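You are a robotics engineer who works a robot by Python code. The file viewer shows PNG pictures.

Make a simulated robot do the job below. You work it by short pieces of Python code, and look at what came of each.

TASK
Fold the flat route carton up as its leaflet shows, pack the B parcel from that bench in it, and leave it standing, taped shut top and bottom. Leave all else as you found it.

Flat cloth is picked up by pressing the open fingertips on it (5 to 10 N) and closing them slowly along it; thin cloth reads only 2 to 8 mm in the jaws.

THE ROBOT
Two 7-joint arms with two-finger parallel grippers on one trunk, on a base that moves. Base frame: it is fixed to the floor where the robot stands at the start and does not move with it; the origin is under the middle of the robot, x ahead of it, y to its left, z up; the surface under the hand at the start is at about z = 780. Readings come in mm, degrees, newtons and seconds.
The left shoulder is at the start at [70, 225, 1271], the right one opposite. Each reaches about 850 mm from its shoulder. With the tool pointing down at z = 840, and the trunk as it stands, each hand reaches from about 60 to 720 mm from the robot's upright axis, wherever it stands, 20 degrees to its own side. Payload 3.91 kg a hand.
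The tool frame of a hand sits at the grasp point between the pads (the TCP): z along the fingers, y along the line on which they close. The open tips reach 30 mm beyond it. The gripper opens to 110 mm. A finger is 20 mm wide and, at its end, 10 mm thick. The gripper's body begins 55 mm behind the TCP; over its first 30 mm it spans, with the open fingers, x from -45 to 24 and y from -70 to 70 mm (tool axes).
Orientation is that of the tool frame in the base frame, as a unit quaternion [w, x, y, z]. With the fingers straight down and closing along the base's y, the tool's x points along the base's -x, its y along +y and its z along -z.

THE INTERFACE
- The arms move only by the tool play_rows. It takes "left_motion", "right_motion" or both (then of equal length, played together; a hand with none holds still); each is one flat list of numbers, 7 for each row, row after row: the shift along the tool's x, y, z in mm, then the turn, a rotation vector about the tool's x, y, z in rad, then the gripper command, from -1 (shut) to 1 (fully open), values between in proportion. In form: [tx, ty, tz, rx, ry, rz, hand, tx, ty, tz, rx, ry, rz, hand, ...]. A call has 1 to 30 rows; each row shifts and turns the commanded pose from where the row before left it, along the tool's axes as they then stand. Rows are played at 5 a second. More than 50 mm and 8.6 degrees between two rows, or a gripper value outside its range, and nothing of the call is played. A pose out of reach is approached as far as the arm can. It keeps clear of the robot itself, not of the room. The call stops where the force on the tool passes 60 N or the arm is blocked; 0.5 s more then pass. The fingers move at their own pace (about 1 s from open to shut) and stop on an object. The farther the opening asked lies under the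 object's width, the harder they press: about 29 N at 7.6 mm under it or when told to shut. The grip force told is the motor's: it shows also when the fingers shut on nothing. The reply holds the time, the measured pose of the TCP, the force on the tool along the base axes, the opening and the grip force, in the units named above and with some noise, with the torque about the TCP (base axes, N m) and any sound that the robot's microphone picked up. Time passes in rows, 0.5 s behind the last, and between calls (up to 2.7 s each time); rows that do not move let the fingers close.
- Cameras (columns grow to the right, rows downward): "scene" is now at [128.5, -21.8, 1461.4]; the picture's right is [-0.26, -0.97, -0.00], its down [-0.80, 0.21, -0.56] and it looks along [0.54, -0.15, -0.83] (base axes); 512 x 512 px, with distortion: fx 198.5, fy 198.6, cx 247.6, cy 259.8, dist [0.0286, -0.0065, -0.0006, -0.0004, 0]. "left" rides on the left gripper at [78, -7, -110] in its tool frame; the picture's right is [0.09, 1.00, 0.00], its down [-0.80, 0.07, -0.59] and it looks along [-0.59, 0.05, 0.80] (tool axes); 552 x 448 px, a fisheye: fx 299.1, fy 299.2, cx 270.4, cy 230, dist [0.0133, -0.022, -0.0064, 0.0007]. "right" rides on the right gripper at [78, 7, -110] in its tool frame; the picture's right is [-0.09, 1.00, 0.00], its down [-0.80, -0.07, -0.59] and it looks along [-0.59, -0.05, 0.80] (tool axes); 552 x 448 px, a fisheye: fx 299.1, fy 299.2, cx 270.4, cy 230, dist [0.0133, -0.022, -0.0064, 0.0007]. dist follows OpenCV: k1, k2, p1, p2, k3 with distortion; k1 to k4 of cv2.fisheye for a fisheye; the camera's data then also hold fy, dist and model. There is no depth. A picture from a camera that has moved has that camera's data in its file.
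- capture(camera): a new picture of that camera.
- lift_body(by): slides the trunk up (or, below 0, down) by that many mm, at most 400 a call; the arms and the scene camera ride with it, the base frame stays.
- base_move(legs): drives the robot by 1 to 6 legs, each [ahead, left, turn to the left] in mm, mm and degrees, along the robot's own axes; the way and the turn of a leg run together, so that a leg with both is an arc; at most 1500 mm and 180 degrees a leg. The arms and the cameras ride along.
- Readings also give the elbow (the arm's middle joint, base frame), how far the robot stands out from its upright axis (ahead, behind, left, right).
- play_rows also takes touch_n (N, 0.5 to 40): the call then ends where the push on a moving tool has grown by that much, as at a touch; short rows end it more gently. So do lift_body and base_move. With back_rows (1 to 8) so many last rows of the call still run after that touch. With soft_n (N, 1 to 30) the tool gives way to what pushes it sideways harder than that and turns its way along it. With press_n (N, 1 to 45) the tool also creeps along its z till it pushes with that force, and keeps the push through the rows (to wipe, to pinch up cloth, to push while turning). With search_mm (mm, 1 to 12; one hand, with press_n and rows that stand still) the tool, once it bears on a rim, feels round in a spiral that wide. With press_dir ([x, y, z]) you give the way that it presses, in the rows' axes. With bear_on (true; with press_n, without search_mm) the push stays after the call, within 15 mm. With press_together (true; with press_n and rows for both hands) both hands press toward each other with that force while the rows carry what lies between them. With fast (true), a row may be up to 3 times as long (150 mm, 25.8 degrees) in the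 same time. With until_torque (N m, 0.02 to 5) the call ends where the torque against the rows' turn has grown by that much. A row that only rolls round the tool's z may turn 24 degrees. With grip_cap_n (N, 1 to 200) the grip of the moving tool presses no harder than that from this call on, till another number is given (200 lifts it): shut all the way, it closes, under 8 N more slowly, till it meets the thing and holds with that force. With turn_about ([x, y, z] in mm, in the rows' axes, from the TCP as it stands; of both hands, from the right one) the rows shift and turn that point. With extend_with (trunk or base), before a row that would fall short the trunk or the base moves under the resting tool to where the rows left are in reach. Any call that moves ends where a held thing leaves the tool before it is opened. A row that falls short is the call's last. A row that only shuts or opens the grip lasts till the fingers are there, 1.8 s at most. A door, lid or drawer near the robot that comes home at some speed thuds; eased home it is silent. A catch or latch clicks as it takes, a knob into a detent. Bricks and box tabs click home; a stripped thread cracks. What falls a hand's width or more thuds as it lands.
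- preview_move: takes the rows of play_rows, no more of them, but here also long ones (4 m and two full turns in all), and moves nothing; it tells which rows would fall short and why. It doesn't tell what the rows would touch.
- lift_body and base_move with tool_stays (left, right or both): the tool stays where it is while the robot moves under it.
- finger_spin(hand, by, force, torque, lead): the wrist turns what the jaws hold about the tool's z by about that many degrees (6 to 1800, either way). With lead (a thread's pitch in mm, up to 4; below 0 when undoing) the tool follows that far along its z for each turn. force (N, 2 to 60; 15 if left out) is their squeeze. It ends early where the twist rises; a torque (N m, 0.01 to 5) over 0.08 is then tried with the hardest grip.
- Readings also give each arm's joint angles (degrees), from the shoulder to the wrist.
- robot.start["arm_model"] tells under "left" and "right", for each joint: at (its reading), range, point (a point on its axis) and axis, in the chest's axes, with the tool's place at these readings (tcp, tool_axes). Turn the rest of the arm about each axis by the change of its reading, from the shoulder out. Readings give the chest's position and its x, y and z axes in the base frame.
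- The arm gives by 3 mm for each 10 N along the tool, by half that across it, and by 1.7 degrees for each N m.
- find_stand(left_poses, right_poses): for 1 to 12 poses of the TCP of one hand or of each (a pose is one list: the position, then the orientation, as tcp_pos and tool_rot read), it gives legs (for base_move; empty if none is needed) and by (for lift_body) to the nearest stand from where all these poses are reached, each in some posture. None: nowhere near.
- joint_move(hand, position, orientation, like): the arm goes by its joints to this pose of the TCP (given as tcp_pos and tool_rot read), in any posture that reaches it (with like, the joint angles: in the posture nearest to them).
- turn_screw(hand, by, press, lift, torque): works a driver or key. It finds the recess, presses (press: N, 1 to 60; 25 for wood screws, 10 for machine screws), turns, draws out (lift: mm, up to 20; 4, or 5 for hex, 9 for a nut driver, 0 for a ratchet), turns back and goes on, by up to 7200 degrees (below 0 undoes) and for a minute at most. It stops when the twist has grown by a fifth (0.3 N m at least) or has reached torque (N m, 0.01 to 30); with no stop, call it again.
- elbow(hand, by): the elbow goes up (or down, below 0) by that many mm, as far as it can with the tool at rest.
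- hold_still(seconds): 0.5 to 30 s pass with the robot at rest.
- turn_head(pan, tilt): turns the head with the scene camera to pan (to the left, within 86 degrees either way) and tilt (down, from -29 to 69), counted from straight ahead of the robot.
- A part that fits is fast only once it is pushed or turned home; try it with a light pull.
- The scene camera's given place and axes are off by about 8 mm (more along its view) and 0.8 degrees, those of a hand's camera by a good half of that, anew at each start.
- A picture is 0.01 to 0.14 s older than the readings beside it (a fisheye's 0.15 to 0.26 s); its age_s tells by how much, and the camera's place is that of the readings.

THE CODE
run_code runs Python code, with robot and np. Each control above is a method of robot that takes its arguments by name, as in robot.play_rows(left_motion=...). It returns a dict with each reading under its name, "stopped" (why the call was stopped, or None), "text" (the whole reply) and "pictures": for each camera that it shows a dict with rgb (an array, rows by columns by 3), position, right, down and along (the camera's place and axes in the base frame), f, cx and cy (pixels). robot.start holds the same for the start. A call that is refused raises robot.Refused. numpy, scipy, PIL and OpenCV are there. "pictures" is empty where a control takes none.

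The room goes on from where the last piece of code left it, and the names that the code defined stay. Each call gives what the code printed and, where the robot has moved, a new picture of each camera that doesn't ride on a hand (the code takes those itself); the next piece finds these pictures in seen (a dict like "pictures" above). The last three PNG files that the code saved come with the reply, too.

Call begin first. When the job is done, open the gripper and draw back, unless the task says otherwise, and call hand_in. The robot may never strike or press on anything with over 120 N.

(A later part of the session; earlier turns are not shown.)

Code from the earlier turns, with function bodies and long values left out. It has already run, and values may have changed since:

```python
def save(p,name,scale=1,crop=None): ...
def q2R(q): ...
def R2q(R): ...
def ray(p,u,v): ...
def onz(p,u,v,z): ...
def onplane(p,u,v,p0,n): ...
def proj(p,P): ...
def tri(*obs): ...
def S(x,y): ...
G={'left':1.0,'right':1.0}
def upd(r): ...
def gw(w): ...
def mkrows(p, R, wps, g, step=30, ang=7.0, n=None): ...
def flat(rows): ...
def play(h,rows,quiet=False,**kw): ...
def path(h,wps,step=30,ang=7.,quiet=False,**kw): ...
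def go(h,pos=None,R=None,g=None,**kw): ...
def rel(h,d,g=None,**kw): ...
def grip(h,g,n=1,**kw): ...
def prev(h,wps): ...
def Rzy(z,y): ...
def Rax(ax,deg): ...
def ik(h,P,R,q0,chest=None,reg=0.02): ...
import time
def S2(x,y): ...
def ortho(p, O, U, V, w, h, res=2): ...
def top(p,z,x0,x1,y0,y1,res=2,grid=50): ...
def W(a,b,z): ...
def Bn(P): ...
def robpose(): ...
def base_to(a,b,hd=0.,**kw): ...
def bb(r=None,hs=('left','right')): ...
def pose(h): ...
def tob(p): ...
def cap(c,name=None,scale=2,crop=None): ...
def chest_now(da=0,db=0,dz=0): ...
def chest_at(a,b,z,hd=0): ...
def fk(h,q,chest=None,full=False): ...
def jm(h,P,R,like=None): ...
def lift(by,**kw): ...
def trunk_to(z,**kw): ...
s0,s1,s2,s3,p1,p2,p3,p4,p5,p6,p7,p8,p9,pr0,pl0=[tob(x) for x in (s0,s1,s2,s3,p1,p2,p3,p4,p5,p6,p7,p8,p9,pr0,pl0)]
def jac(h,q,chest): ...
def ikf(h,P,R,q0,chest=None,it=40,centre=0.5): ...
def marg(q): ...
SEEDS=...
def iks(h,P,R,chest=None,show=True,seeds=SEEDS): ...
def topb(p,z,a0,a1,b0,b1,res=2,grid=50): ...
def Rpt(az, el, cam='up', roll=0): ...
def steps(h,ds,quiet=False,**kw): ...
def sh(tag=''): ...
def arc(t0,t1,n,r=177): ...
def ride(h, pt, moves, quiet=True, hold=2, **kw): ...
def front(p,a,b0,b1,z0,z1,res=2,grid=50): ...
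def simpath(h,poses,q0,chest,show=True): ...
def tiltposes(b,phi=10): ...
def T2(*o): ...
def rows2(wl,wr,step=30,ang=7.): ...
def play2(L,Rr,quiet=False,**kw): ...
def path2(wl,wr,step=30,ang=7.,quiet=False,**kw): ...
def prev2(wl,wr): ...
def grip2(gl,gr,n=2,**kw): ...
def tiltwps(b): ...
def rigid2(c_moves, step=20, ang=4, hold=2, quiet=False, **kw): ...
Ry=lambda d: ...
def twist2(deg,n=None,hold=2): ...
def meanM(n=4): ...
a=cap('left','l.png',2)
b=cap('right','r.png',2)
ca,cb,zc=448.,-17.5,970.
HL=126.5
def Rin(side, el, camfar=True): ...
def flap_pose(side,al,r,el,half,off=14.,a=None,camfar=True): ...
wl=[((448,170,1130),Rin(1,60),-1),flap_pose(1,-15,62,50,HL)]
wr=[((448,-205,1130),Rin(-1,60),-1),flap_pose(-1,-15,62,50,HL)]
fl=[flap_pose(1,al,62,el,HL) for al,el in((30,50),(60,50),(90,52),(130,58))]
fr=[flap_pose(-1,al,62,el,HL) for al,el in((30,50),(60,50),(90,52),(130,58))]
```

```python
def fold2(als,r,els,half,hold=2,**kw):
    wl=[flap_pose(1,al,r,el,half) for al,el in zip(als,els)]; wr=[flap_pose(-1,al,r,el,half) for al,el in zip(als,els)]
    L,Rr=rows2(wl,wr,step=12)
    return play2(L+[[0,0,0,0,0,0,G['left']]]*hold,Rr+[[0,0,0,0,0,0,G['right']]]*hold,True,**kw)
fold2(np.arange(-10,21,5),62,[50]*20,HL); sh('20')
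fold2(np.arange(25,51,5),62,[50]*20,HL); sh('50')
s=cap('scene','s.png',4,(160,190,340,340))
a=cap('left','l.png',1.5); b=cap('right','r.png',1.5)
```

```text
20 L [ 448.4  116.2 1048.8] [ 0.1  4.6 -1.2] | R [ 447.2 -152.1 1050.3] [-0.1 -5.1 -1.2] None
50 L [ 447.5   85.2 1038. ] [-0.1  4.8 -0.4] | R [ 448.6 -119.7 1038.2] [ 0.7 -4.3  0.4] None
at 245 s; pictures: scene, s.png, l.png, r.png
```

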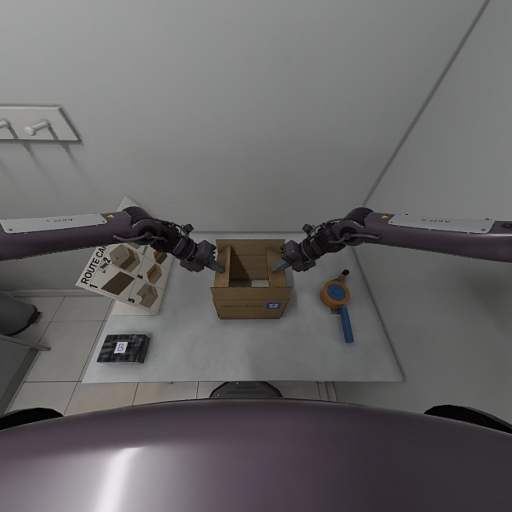

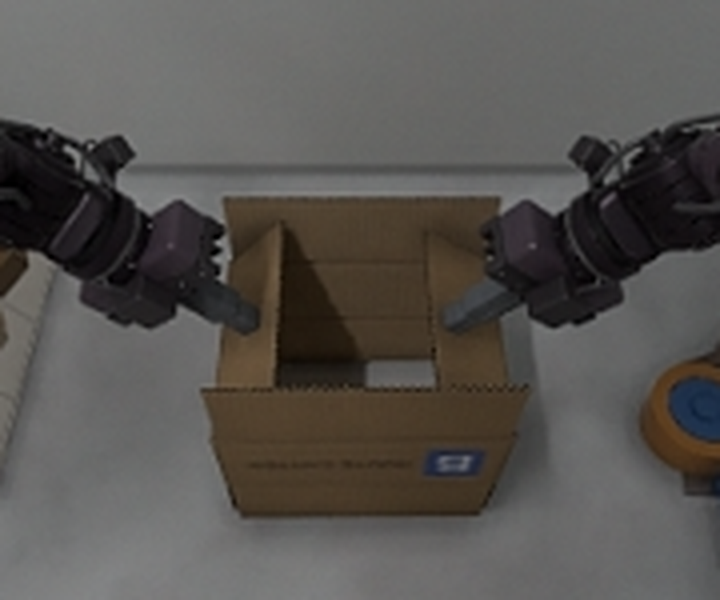

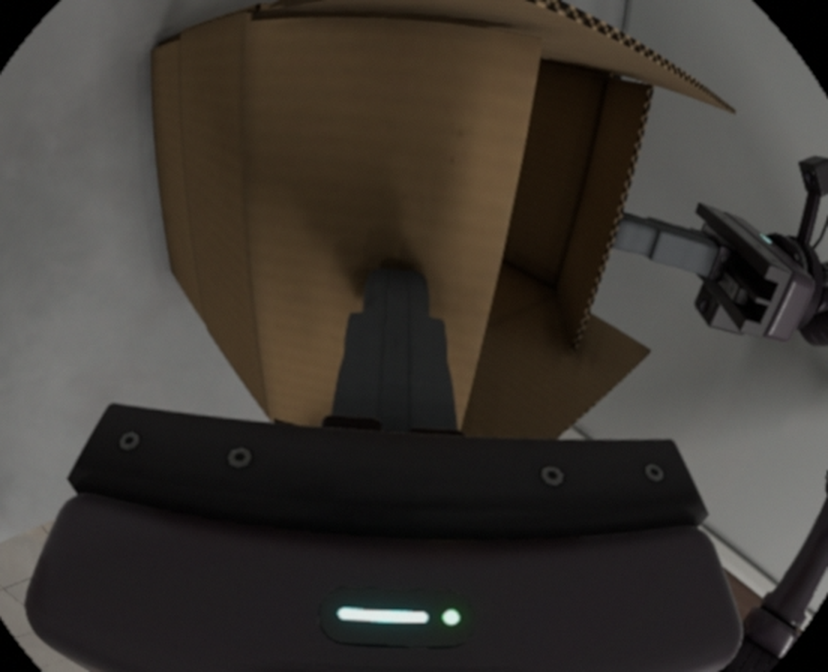

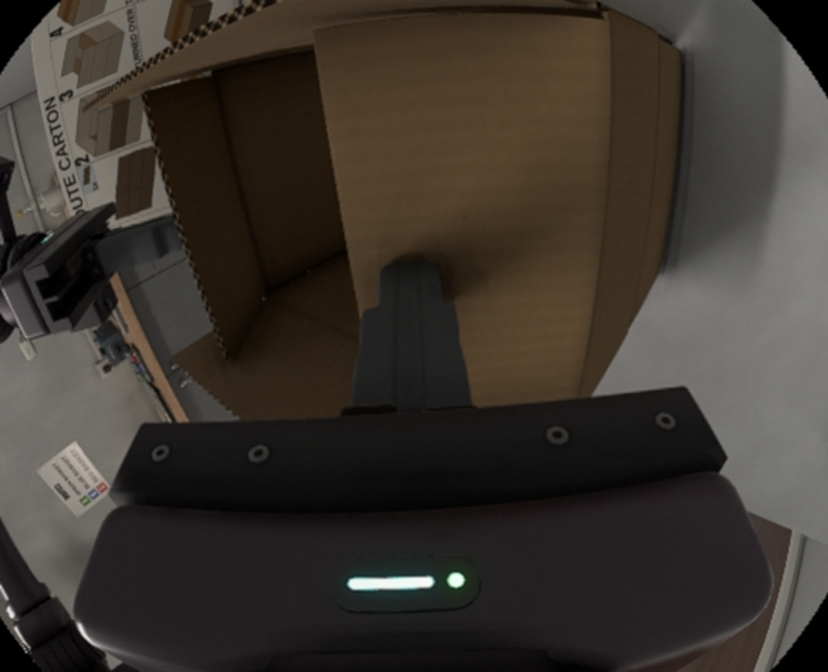

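```python
cb=-20
fold2(np.arange(55,71,5),60,[50]*20,HL,hold=2); sh('70')
s=cap('scene','s.png',4,(160,190,340,340))
fold2(np.arange(75,91,5),60,[51,52,53,54],HL); sh('90')
a=cap('left','l.png',1.5); b=cap('right','r.png',1.5)
```

```text
70 L [ 447.6   69.  1021.9] [0.4 6.3 2.6] | R [ 447.7 -107.2 1021.9] [ 0.2 -4.4  1.4] None
90 L [ 449.    58.8 1003.8] [0.2 3.9 3.4] | R [ 448.2  -99.2 1003.1] [-0.2 -2.5  2.5] None
at 248 s; pictures: scene, s.png, l.png, r.png
```

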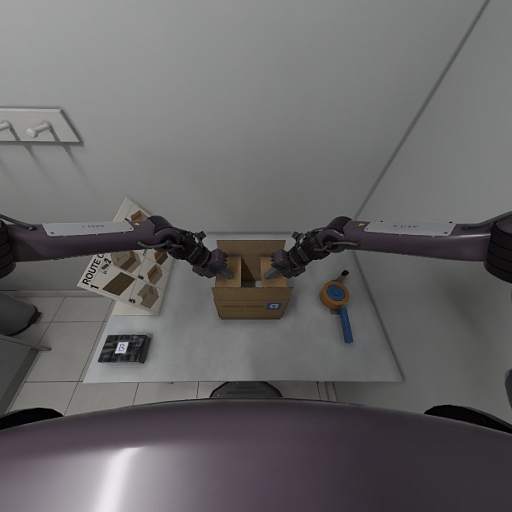

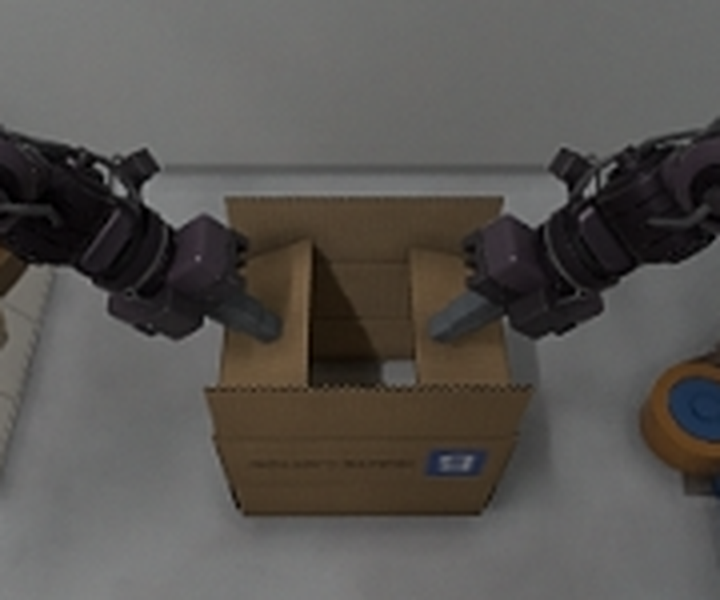

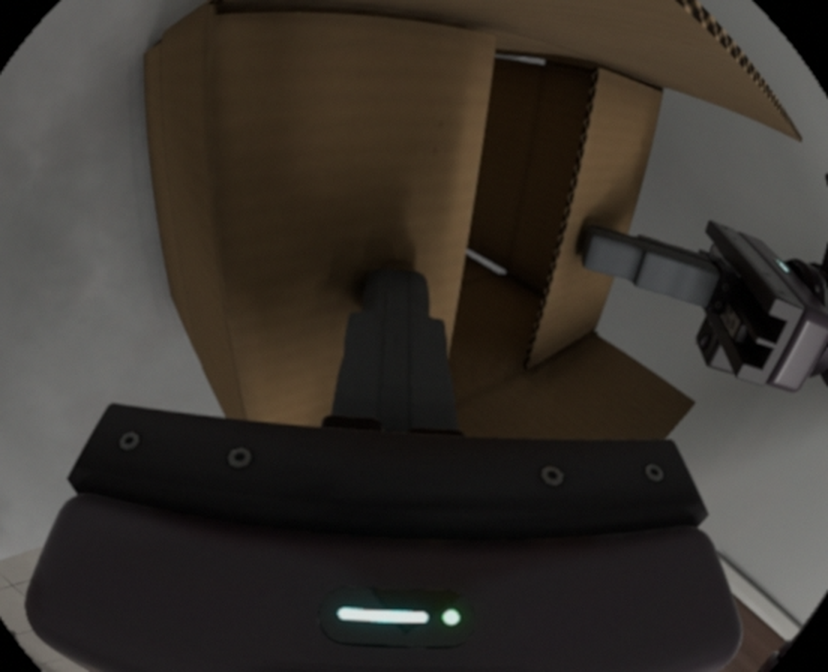

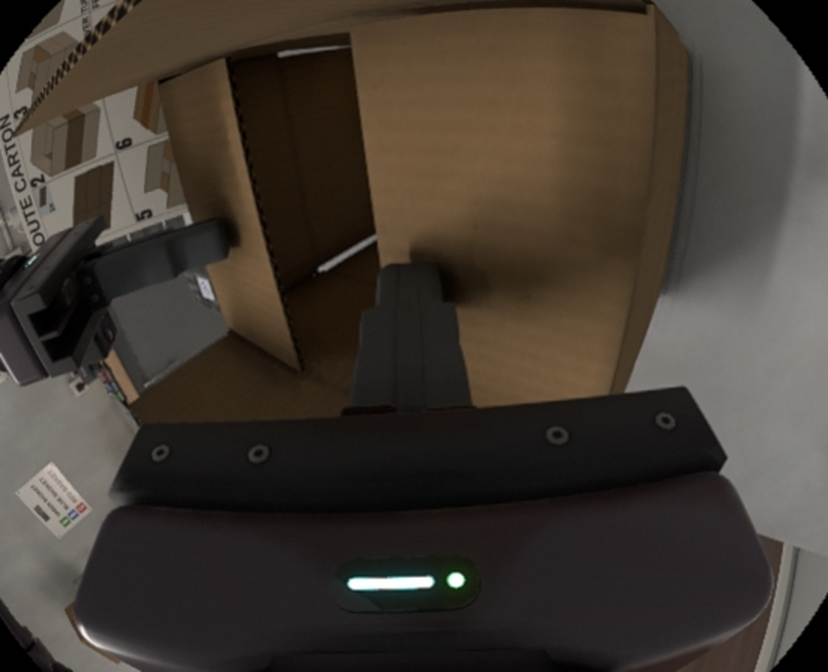

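```python
def T15(*o): 
    X,e=tri(*[(p,u/1.5,v/1.5) for p,u,v in o]); print(X,e); return X
X1=T15((a,215,8),(b,161,82)); X2=T15((a,661,89),(b,650,6)); T15((a,494,37),(b,229,59)); T15((a,597,69),(b,351,33))
cb=(X1[1]+X2[1])/2; print(cb)
fold2(np.arange(95,126,5),58,[55,56,57,58,59,60,60],HL,hold=8); sh('125')
s=cap('scene','s.png',4,(160,190,340,340))
fold2(np.arange(115,59,-10),58,[60]*9,HL,hold=2); sh('60')
a=cap('left','l.png',1.5); b=cap('right','r.png',1.5)
```

```text
[542.8 100.1 964.1] [0.0, 0.0]
[ 542.4 -155.9  966.3] [0.6, 0.6]
[540.1   7.5 972.1] [0.0, 0.0]
[538.3 -64.6 971.3] [0.4, 0.4]
-27.883882346915044
125 L [447.8  51.1 967.1] [-0.3 -0.3  5.3] | R [ 448.2 -108.8  966.3] [ 0.7 -1.6  4. ] None
60 L [ 447.1   63.5 1024.6] [-0.3 -0.2  0.2] | R [ 446.3 -120.1 1024.5] [1.4 0.7 0.1] None
at 253 s; pictures: scene, s.png, l.png, r.png
```

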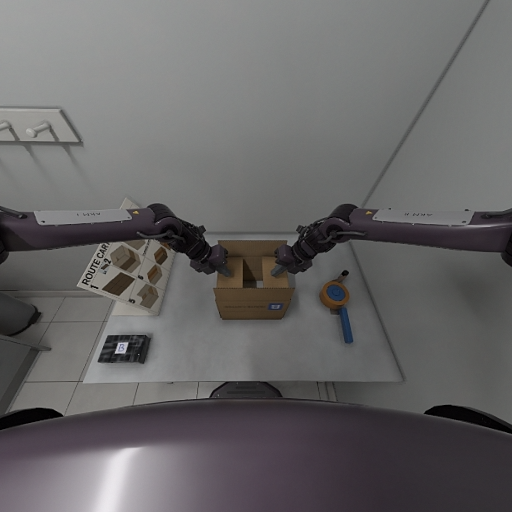

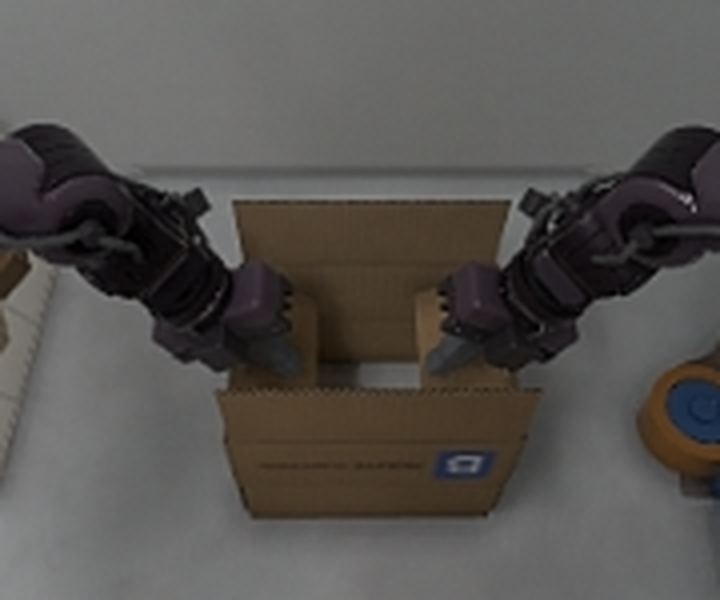

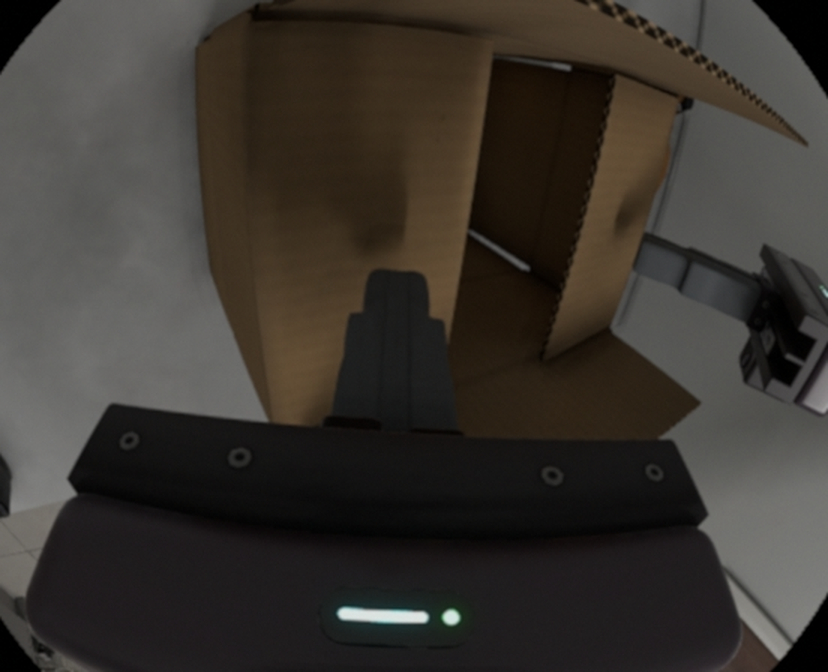

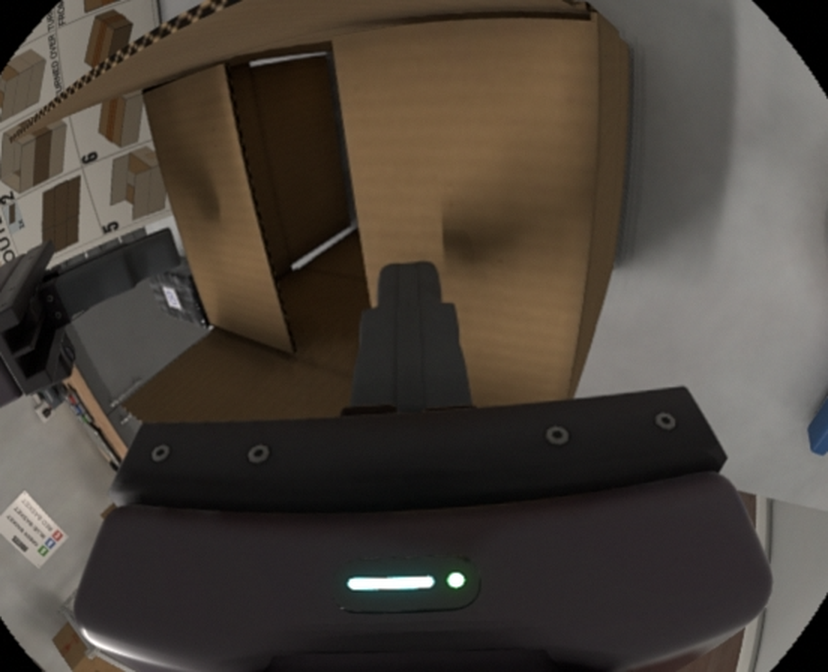

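```python
T15((a,251,17),(b,146,91)); T15((a,676,98),(b,594,16)); T15((a,492,41),(b,226,65)); T15((a,613,75),(b,332,41))
T15((a,611,328),(b,570,420)) if False else None
r=upd(robot.hold_still(seconds=10))
a2=cap('left'); b2=cap('right')
save(np.hstack([a['rgb'][:280,280:],a2['rgb'][:280,280:]]),'a.png',2.5)
```

```text
[540.1  93.4 962.6] [0.1, 0.1]
[ 539.  -161.6  965.8] [1.3, 1.3]
[537.9   1.5 968. ] [0.0, 0.0]
[536.4 -70.8 976.2] [0.2, 0.2]
at 263 s; pictures: scene, a.png
```

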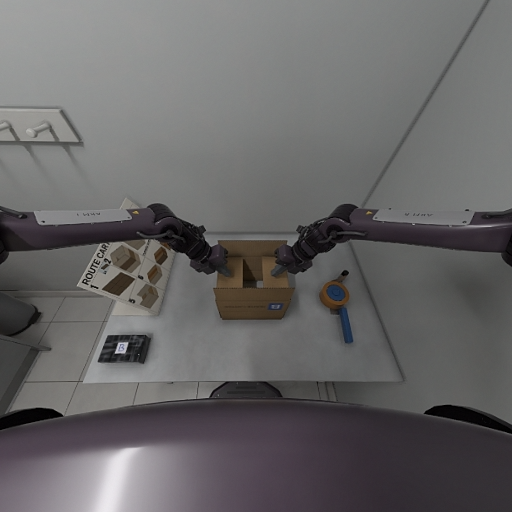

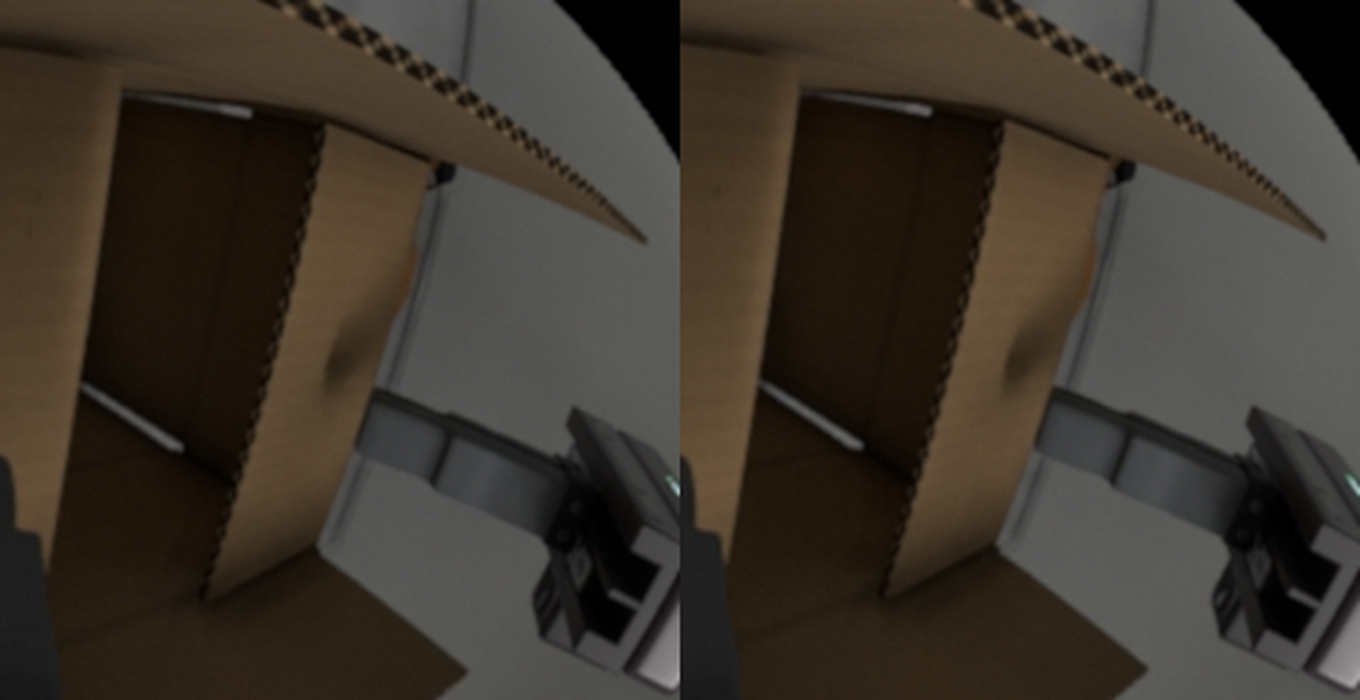

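```python
cb=-34; ca=450
fold2([80,95,110,120,128,134],58,[58,58,60,62,64,65],HL,hold=3); sh('134')
fold2([120,100,80,55],58,[64,62,60,60],HL,hold=2); sh('55')
a=cap('left'); b=cap('right')
save(np.hstack([a['rgb'],b['rgb']]),'c.png',1.5)
save(np.hstack([top(p5,781,370,590,-490,-320,4,20),top(p7,781,370,590,-490,-320,4,20)]),'a.png')
save(np.hstack([top(p4,781,370,590,-490,-320,4,20),top(p2,781,370,590,-490,-320,4,20)]),'b.png')
```

```text
134 L [451.2  49.9 961. ] [-0.  -0.3  4.7] | R [ 450.9 -117.6  961.6] [-0.2 -0.4  5.6] None
55 L [ 448.3   65.7 1032.2] [-0.   0.2  0.3] | R [ 449.2 -130.9 1033.3] [-0.8  0.7  0.4] None
at 268 s; pictures: scene, c.png, a.png, b.png
```

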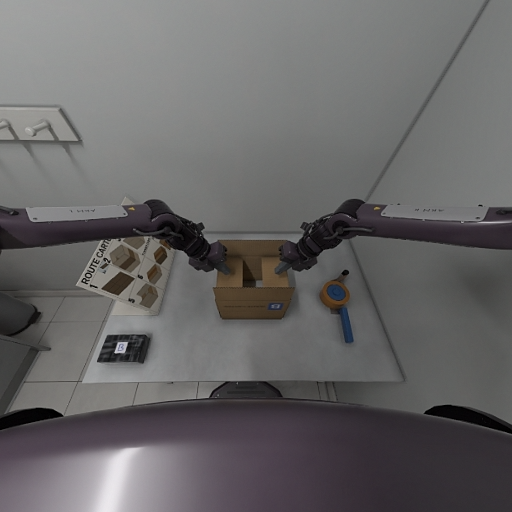

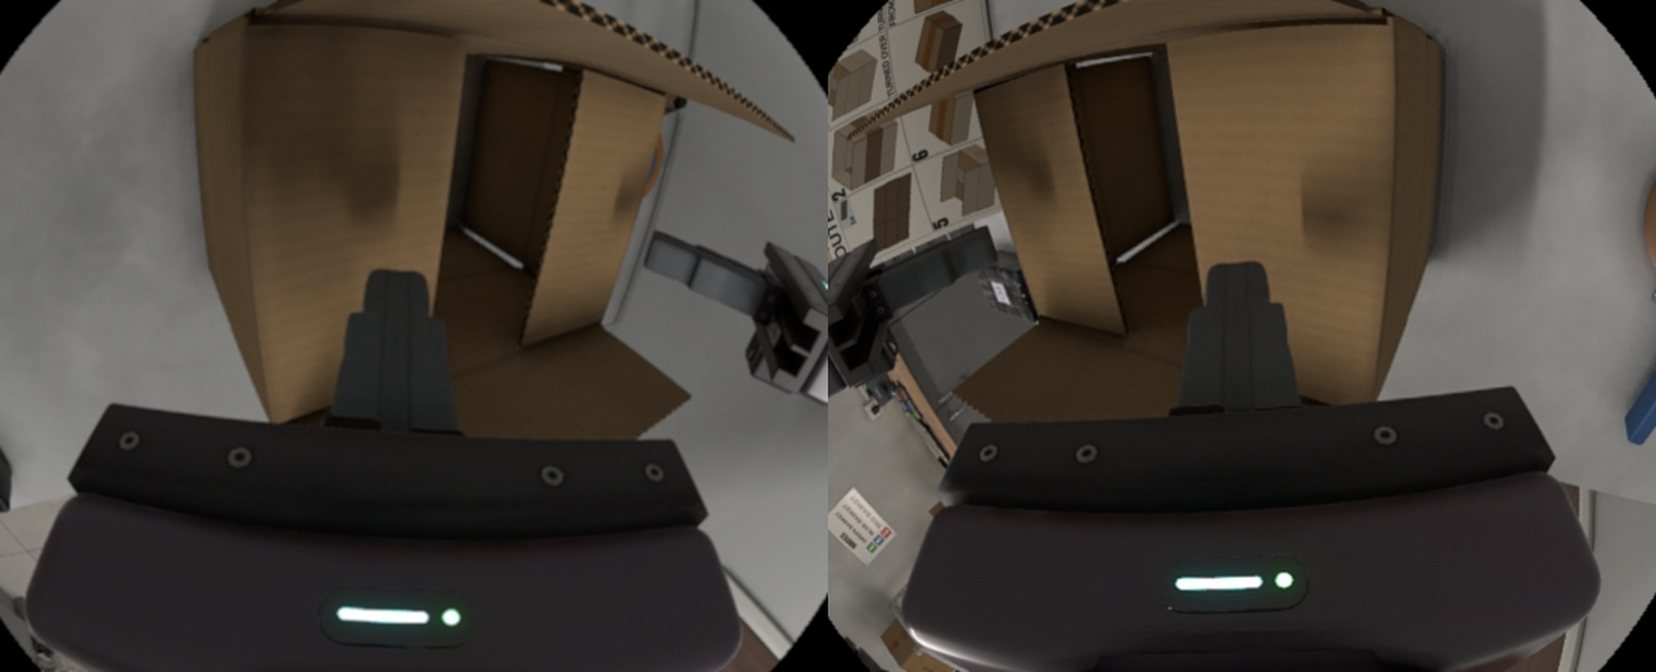

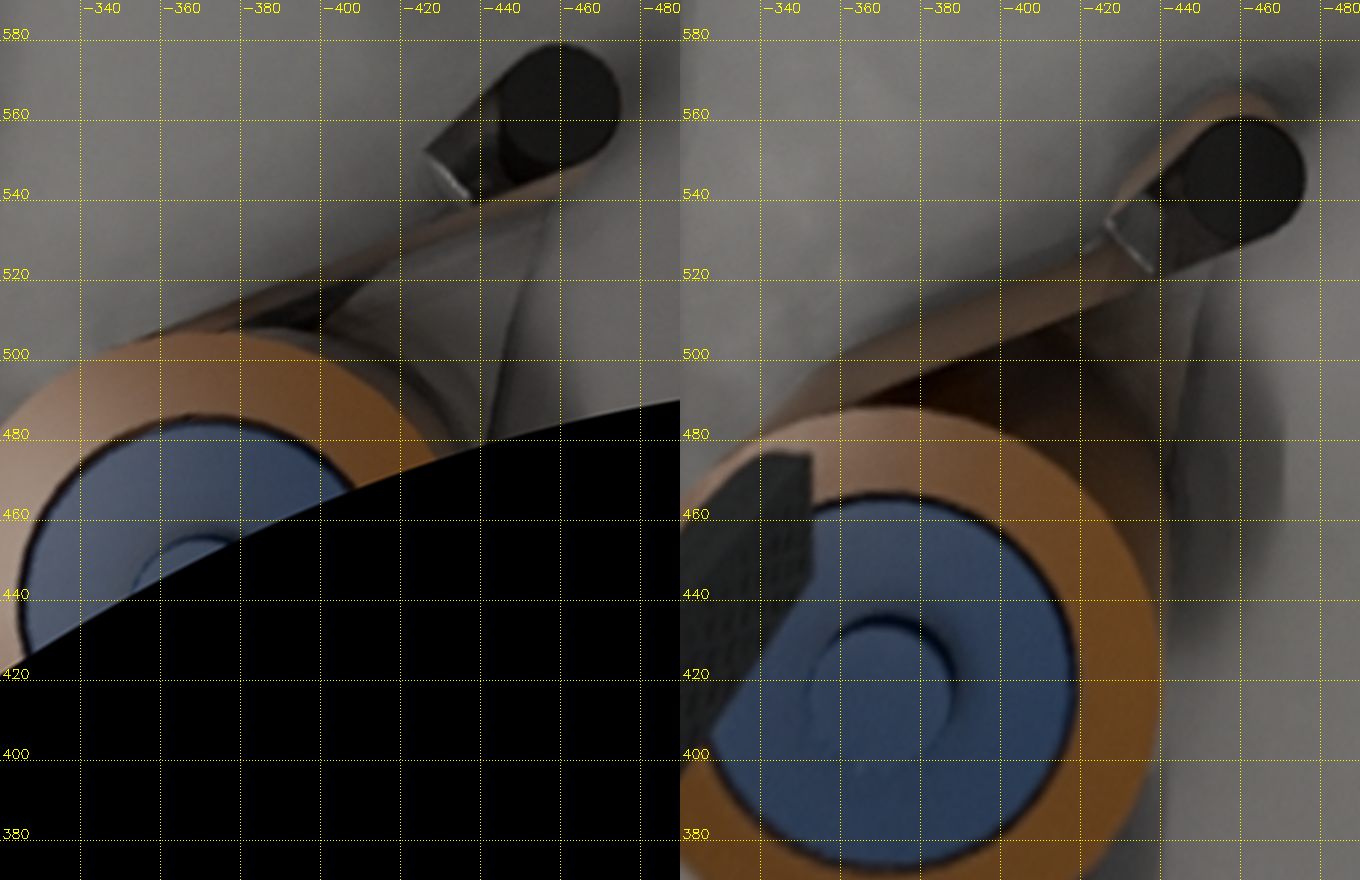

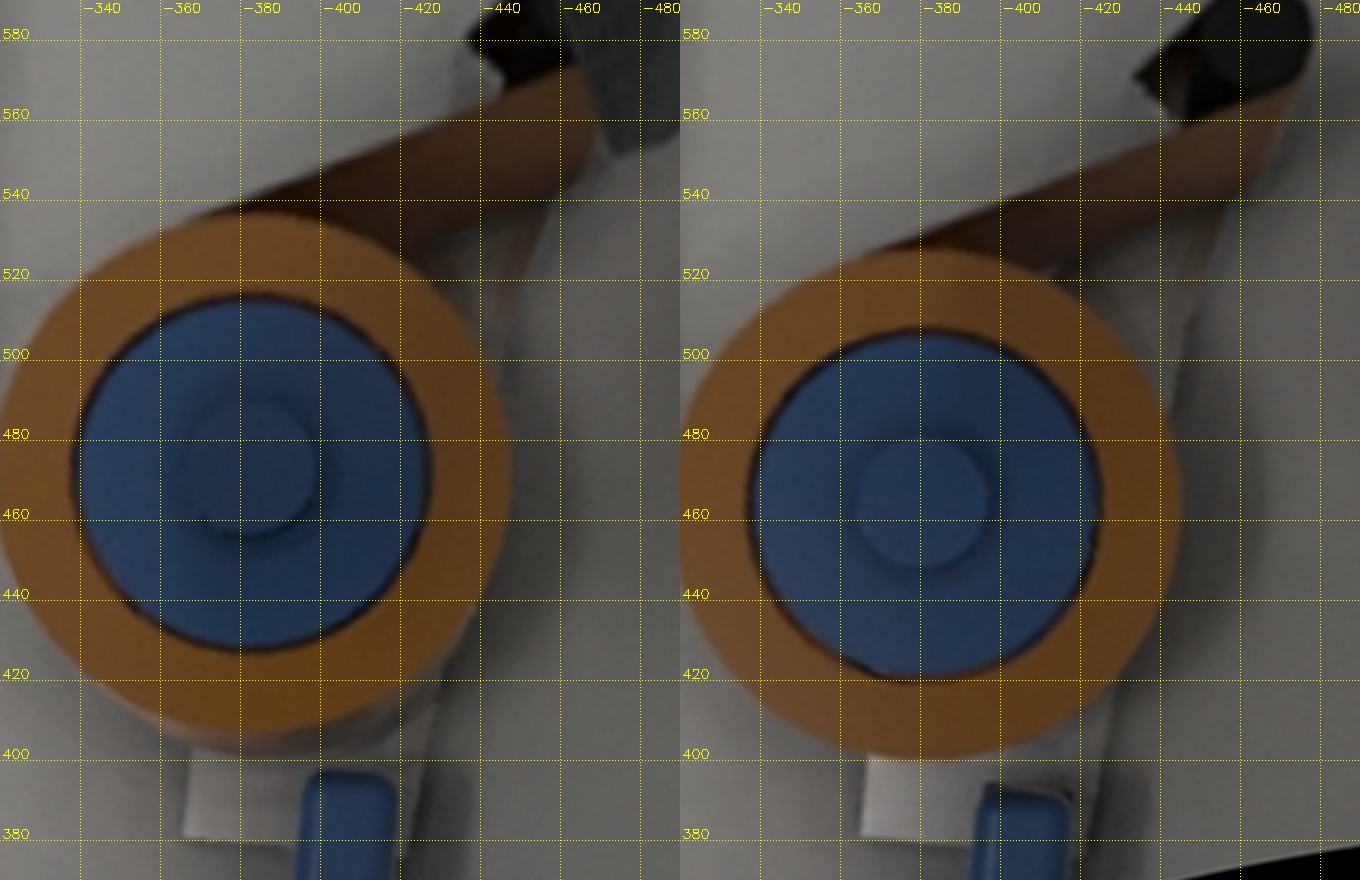

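```python
GAM=38.
ROL=np.array([195.4,-33.7,6.])   # roller from TCP in (h,g,w)
def gunpose(X,psi,e,rol=None):
    rol=ROL if rol is None else rol
    n=np.array([np.cos(np.radians(psi)),np.sin(np.radians(psi)),0]); w=np.array([-n[1],n[0],0]); Z=np.array([0,0,1.])
    h=n*np.cos(np.radians(e))-Z*np.sin(np.radians(e)); g=n*np.sin(np.radians(e))+Z*np.cos(np.radians(e))
    z=w*np.cos(np.radians(GAM))+h*np.sin(np.radians(GAM)); R=Rzy(z,-g)
    return np.array(X)-h*rol[0]-g*rol[1]-w*rol[2],R
def tapeposes(c,psi,zt):
    n=np.array([np.cos(np.radians(psi)),np.sin(np.radians(psi)),0]); C=np.array([c[0],c[1],zt])
    return [gunpose(C+n*s+[0,0,dz],psi,e) for s,dz,e in [(139,-55,85),(139,12,85),(0,12,60),(-139,12,30),(-139,-55,30),(-139,-55,75)]]
def holdposes(c,psi,zt):
    n=np.array([np.cos(np.radians(psi)),np.sin(np.radians(psi)),0]); w=np.array([-n[1],n[0],0]); C=np.array([c[0],c[1],zt])
    out=[]
    for ww,el in((-10,27),(55,35)):
        R=Rpt(psi-90,el); out.append((C-n*50+w*ww+[0,0,8]-R[:,2]*30,R))
    return out
t=time.time()
for psi in (0,25,45):
  for c in ((480,-120),(480,0),(560,-120),(560,0)):
    res=[]
    for zt,zc_ in((970,1400),(882,1330)):
        ch=chest_at(0,0,zc_); P=tapeposes(c,psi,zt)
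        o=iks('right',*P[0],chest=ch,show=False,seeds=SEEDS[:3]); best=(-1,)
        for m,q,el in o:
            out=simpath('right',P,q,ch,False); mm=min(x[0] if x[1]<2 else -1 for x in out)
            if mm>best[0]: best=(round(mm),int(min(x[3][1] for x in out)),[int(out[0][2][6]),int(out[4][2][6])])
        ol=iks('left',*holdposes(c,psi,zt)[0],chest=ch,show=False,seeds=SEEDS[:3])
        res.append((best,round(ol[0][0]) if ol else -1))
    print(psi,c,res,np.round(P[4][0]-P[4][1][:,2]*190))
print(time.time()-t)
```

```text
0 (480, -120) [((-1,), -1), ((2, -523, [31, -44]), 1)] [  87. -276. 1012.]
0 (480, 0) [((0, -486, [49, -56]), -1), ((3, -484, [37, -55]), -1)] [  87. -156. 1012.]
0 (560, -120) [((2, -523, [67, -33]), 5), ((5, -523, [69, -33]), 8)] [ 167. -276. 1012.]
0 (560, 0) [((3, -485, [74, -41]), -1), ((-1,), 0)] [ 167. -156. 1012.]
25 (480, -120) [((17, -522, [35, -44]), 33), ((19, -523, [37, -43]), 33)] [ 190. -427. 1012.]
25 (480, 0) [((5, -522, [53, -41]), 34), ((8, -523, [56, -41]), 34)] [ 190. -307. 1012.]
25 (560, -120) [((-1,), 34), ((-1,), 34)] [ 270. -427. 1012.]
25 (560, 0) [((-1,), 35), ((-1,), 35)] [ 270. -307. 1012.]
45 (480, -120) [((9, -523, [49, -78]), 27), ((9, -522, [51, -77]), 28)] [ 312. -508. 1012.]
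45 (480, 0) [((-1,), 33), ((-1,), 33)] [ 312. -388. 1012.]
45 (560, -120) [((-1,), 32), ((-1,), 32)] [ 392. -508. 1012.]
45 (560, 0) [((-1,), 34), ((-1,), 34)] [ 392. -388. 1012.]
7.179269790649414
at 268 s; pictures: none, as the robot has not moved
```

```python
for psi in (10,20,30):
  for c in ((430,-120),(480,-120),(480,-180),(520,-180)):
    res=[]
    for zc_ in (1330,1440):
        zt=970;ch=chest_at(0,0,zc_); P=tapeposes(c,psi,zt)
        o=iks('right',*P[0],chest=ch,show=False,seeds=SEEDS[:3]); best=(-1,)
        for m,q,el in o:
            out=simpath('right',P,q,ch,False); ms=[round(x[0]) if x[1]<2 else -1 for x in out]
            if min(ms)>best[0]: best=(min(ms),ms)
        ol=iks('left',*holdposes(c,psi,zt)[0],chest=ch,show=False,seeds=SEEDS[:3])
        res.append((best,round(ol[0][0]) if ol else -1))
    print(psi,c,res)
ch=chest_at(0,0,1400);P=tapeposes((480,-140),22,970)
o=iks('right',*P[0],chest=ch); out=simpath('right',P,o[0][1],ch)
o=iks('left',*holdposes((480,-140),22,970)[0],chest=ch)
```

```text
10 (430, -120) [((-1,), 34), ((10, [40, 42, 14, 10, 23, 12]), 32)]
10 (480, -120) [((-1,), 34), ((11, [36, 37, 23, 11, 24, 19]), 32)]
10 (480, -180) [((-1,), 34), ((16, [30, 31, 27, 16, 29, 23]), 33)]
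10 (520, -180) [((2, [22, 21, 28, 2, 11, 20]), 34), ((14, [14, 19, 31, 18, 30, 30]), 33)]
20 (430, -120) [((-1,), 31), ((16, [34, 36, 21, 16, 28, 19]), 32)]
20 (480, -120) [((2, [28, 27, 23, 2, 11, 17]), 34), ((18, [24, 26, 30, 18, 30, 27]), 33)]
20 (480, -180) [((12, [22, 21, 28, 12, 19, 23]), 34), ((20, [20, 21, 35, 25, 31, 32]), 33)]
20 (520, -180) [((15, [15, 15, 30, 15, 22, 22]), 34), ((-1,), 34)]
30 (430, -120) [((11, [31, 30, 21, 11, 19, 17]), 30), ((25, [29, 30, 28, 25, 35, 27]), 31)]
30 (480, -120) [((15, [19, 20, 31, 15, 22, 19]), 32), ((15, [15, 17, 30, 28, 35, 28]), 33)]
30 (480, -180) [((7, [15, 15, 30, 25, 32, 7]), 32), ((12, [12, 14, 29, 31, 34, 20]), 33)]
30 (520, -180) [((8, [12, 14, 23, 24, 36, 8]), 34), ((-1,), 32)]
  m 24 [  88   16 -123   38  -36   75   29] elbow [ 365 -288 1382]
  m 0 [  57  -17   42   45   10 -115 -129] elbow [ 324 -148 1255]
   m 23 e 0.0 [  89   16 -124   39  -33   74   32] [ 364 -292 1384]
   m 24 e 0.0 [  97   20 -123   47  -36   75   35] [ 359 -309 1425]
   m 30 e 0.0 [  92   78 -107  114  -37   40   11] [ 152 -513 1398]
   m 16 e 0.0 [  63  116 -116  128  -21   52  -46] [ -36 -500 1447]
   m 26 e 0.0 [  47  101 -116  118   -1   51  -43] [  36 -521 1421]
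   m 26 e 0.0 [ 62  85 -82 118 -52  38   7] [ 115 -520 1381]
  m 43 [  46   26  -95   93   -1  -12 -129] elbow [ 273  338 1207]
  m 33 [  61   22 -114   93   10  -12 -116] elbow [ 318  323 1256]
  m 26 [  27   23  -70   93  -15  -13 -146] elbow [ 209  328 1152]
  m 8 [ -8 -14 -14  89 -47 -36 164] elbow [  52  147 1111]
at 268 s; pictures: none, as the robot has not moved
```

```python
path2([((450,130,1120),None)],[((450,-200,1120),None)])
go('right',(450,-330,1150),Rpt(70,60),g=1)
base_to(-30,110,0); trunk_to(1435); bb()
Rn=Rzy([0,0,-1],[-1,0,0])
prev('left',[((380,50,1180),Rn),((361,-34,1130),Rn),((361,-34,1040),Rn),((392,51,1060),Rax([0,0,1],-65)@Rn)])
Rn2=Rzy([0,0,-1],[1,0,0])
prev('left',[((380,50,1180),Rn2),((361,-34,1130),Rn2),((361,-34,1040),Rn2),((392,51,1060),Rax([0,0,1],-65)@Rn2)])
```

```text
t=269.8 stop=None
 left: P=[ 450.4  131.2 1121.2] z=[0.0, -0.5, -0.86] y=[-0.0, -0.86, 0.5] F=[ 0.2 -0.3  0.3] M=[0.01, 0.03, -0.01] w=0.0 gf=22.9 q=[95, 50, -111, 99, -49, 20, -38] el=[226, 433, 1438]
 right: P=[ 451.2 -201.  1119.5] z=[-0.0, 0.49, -0.87] y=[-0.0, -0.87, -0.49] F=[-0.1 -0.7  1. ] M=[0.01, -0.04, 0.03] w=0.1 gf=22.3 q=[101, 54, -118, 98, -48, 25, -42] el=[204, -468, 1453]
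t=272.2 stop=stopped in row 10 (right hand): the arm was blocked; the commanded pose is now the measured one
 right: P=[ 450.6 -297.1 1140.9] z=[0.13, 0.46, -0.88] y=[0.8, -0.57, -0.18] F=[-0.2 -0.1 -0.4] M=[-0.01, 0.02, 0.0] w=109.9 gf=0.1 q=[110, 68, -124, 100, -52, 24, -107] el=[143, -508, 1455]
  > the right forearm leant on something, up to 16 N
  > stops so far: 1
  > stopped in row 10 (right hand): the arm was blocked; the commanded pose is now the measured one
base None [-32.2 109.3  -0.1]
lift None 1435.1
t=275.0 stop=None
 left: P=[ 466.6  249.5 1133. ] z=[0.0, -0.5, -0.86] y=[-0.0, -0.86, 0.5] F=[-1.  -0.7  0.3] M=[-0.0, 0.02, -0.02] w=0.0 gf=22.7 q=[95, 51, -110, 99, -50, 20, -38] el=[240, 555, 1446]
 right: P=[ 466.6 -176.4 1154.5] z=[0.13, 0.46, -0.88] y=[0.8, -0.57, -0.18] F=[-0.   0.1  0.5] M=[-0.0, 0.01, 0.0] w=109.9 gf=0.0 q=[111, 68, -124, 100, -52, 24, -106] el=[160, -384, 1470]
  > stops so far: 1
every row is in reach
every row is in reach
at 275 s; pictures: scene
```

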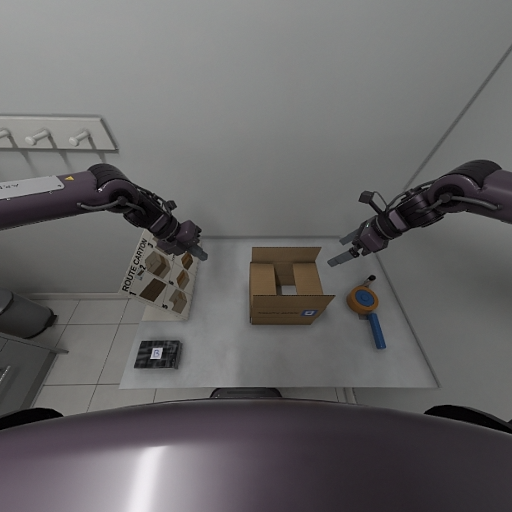

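```python
path('left',[((390,50,1180),Rn2,gw(50)),((361,-34,1120),Rn2)])
a=cap('left','l.png',2)
save(top(a,1054,300,600,-220,150,3,20),'a.png')
```

```text
t=279.7 stop=None
 left: P=[ 360.6  -34.5 1118.8] z=[-0.0, -0.0, -1.0] y=[1.0, -0.0, -0.0] F=[-0.3 -1.5  0.3] M=[-0.0, 0.02, 0.0] w=49.9 gf=0.0 q=[101, -15, -111, 80, -68, 14, 96] el=[316, 240, 1480]
  > stops so far: 1
at 280 s; pictures: scene, l.png, a.png
```

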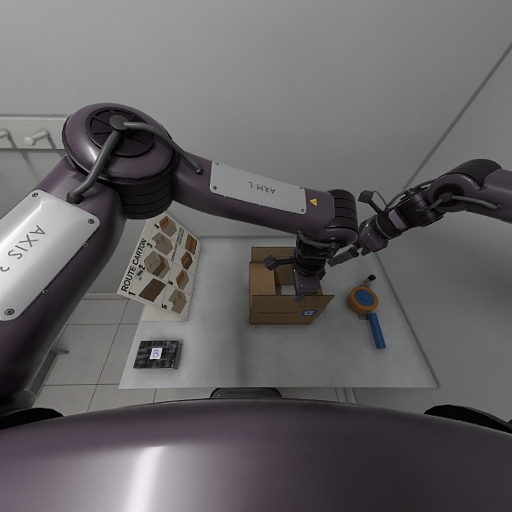

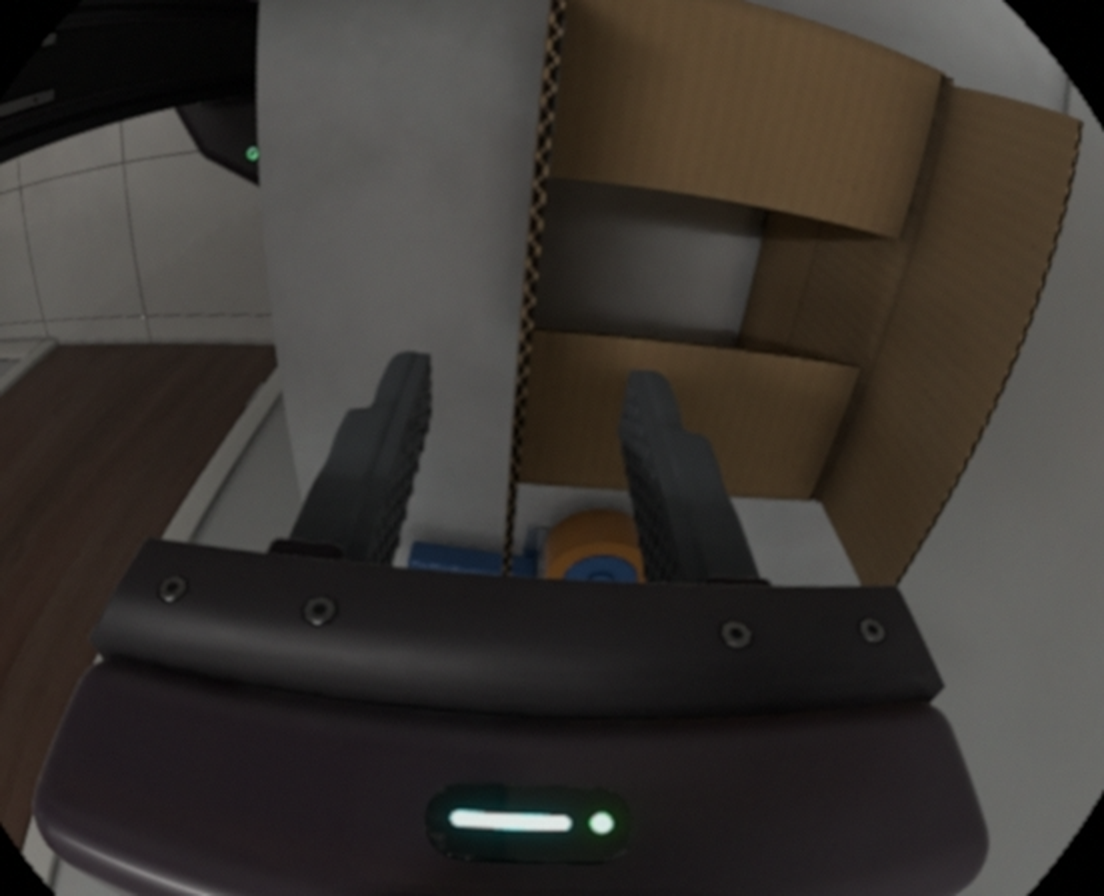

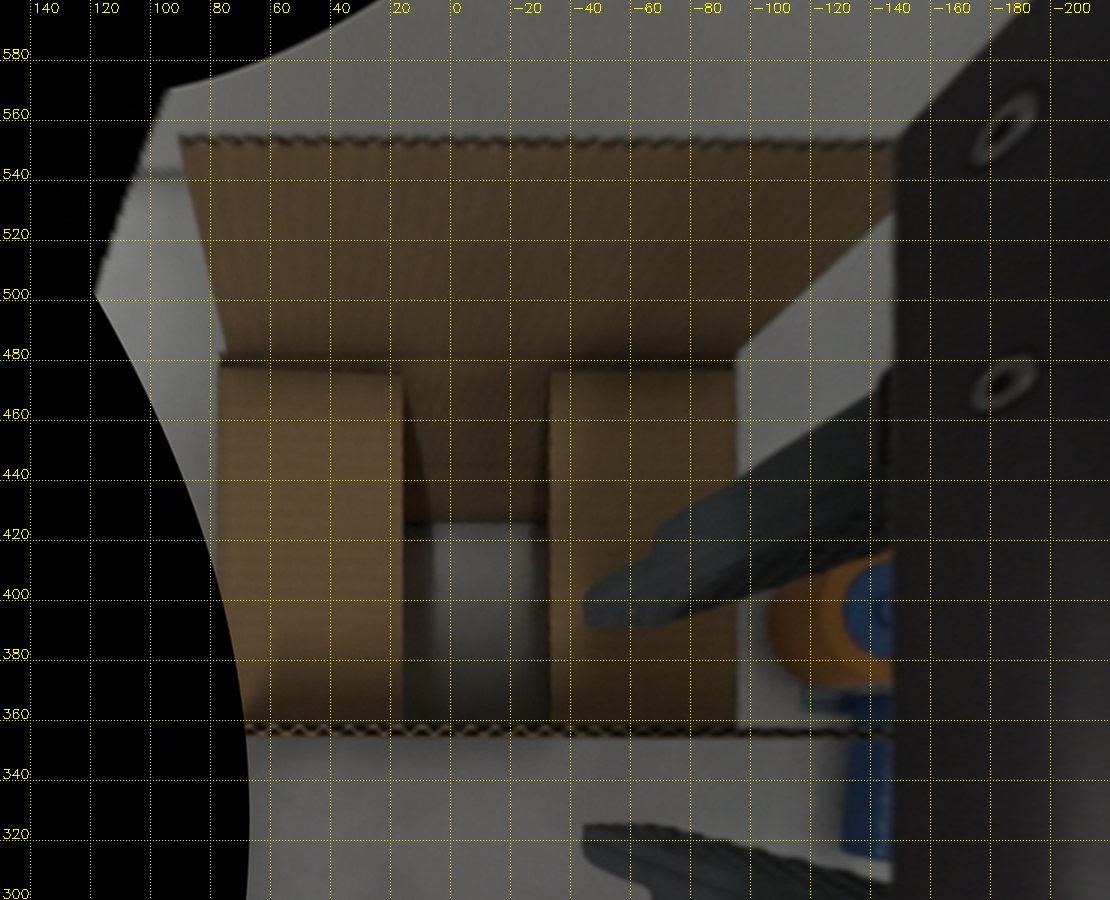

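```python
go('right',(450,-290,1180),Rpt(70,60))
go('left',(358,-34,1032),Rn2,step=15)
grip('left',-1,3)
PSI=25.
def axes(psi):
    n=np.array([np.cos(np.radians(psi)),np.sin(np.radians(psi)),0]); return n,np.array([-n[1],n[0],0])
nv,wv=axes(PSI); BC=np.array([430.,-30,0])
wps=[((358,-34,1062),Rn2)]
for k in range(1,6):
    Q=Rax([0,0,1],-13*k); c=np.array([451,-34,0])+(BC-np.array([451,-34,0]))*k/5
    wps.append((c+Q@np.array([-93,0,1062]),Q@Rn2))
path('left',wps,step=12,ang=5)
p,R=pose('left'); go('left',(p[0],p[1],1045),step=8); go('left',(p[0],p[1],1026),step=2,touch_n=3)
a=cap('left','l.png',1.5)
```

```text
t=281.8 stop=None
 right: P=[ 450.6 -288.7 1182. ] z=[0.17, 0.47, -0.87] y=[0.94, -0.35, -0.0] F=[-0.1  0.2 -0.1] M=[-0.0, 0.01, -0.02] w=109.9 gf=0.0 q=[114, 79, -121, 91, -65, 29, -144] el=[108, -406, 1455]
  > stops so far: 1
t=283.5 stop=None
 left: P=[ 358.8  -34.7 1032.3] z=[-0.0, -0.0, -1.0] y=[1.0, -0.0, -0.0] F=[ 0.7 -0.2  0.6] M=[-0.02, -0.0, 0.0] w=49.9 gf=0.0 q=[90, -18, -119, 72, -62, 9, 93] el=[318, 222, 1430]
  > stops so far: 1
t=285.0 stop=None
 left: P=[ 359.   -34.1 1032.8] z=[0.01, 0.0, -1.0] y=[1.0, 0.0, 0.01] F=[-0.8  0.5  0.2] M=[-0.01, 0.06, -0.02] w=3.1 gf=28.9 q=[90, -18, -119, 72, -62, 8, 93] el=[318, 222, 1430]
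  > left_mean force: [0.05, 0.13, 0.0]
  > right_mean force: [-0.05, -0.18, -0.1]
  > stops so far: 1
t=289.1 stop=None
 left: P=[ 390.2   56.2 1060.8] z=[-0.0, -0.0, -1.0] y=[0.43, -0.9, -0.0] F=[ 0.9  0.4 -1.8] M=[0.09, 0.04, 0.0] w=3.1 gf=28.7 q=[103, -6, -127, 89, -52, 13, 30] el=[330, 292, 1492]
  > stops so far: 1
t=290.3 stop=None
 left: P=[ 389.9   56.3 1045.2] z=[0.0, -0.0, -1.0] y=[0.43, -0.9, 0.0] F=[-0.8 -1.  -0.5] M=[0.11, 0.06, 0.02] w=3.1 gf=28.0 q=[101, -6, -128, 88, -51, 12, 30] el=[330, 288, 1482]
  > stops so far: 1
t=292.5 stop=stopped in row 9 (left hand): the force on the tool changed by as much as was asked; the commanded pose now lies on the row's line, as far along as the tool got
 left: P=[ 390.3   57.2 1033.8] z=[-0.01, -0.0, -1.0] y=[0.42, -0.91, -0.0] F=[-0.7  0.3  0.2] M=[0.06, -0.13, -0.02] w=3.1 gf=29.5 q=[97, -6, -126, 86, -53, 10, 27] el=[332, 289, 1464]
  > stops so far: 1
  > stopped in row 9 (left hand): the force on the tool changed by as much as was asked; the commanded pose now lies on the row's line, as far along as the tool got
at 293 s; pictures: scene, l.png
```

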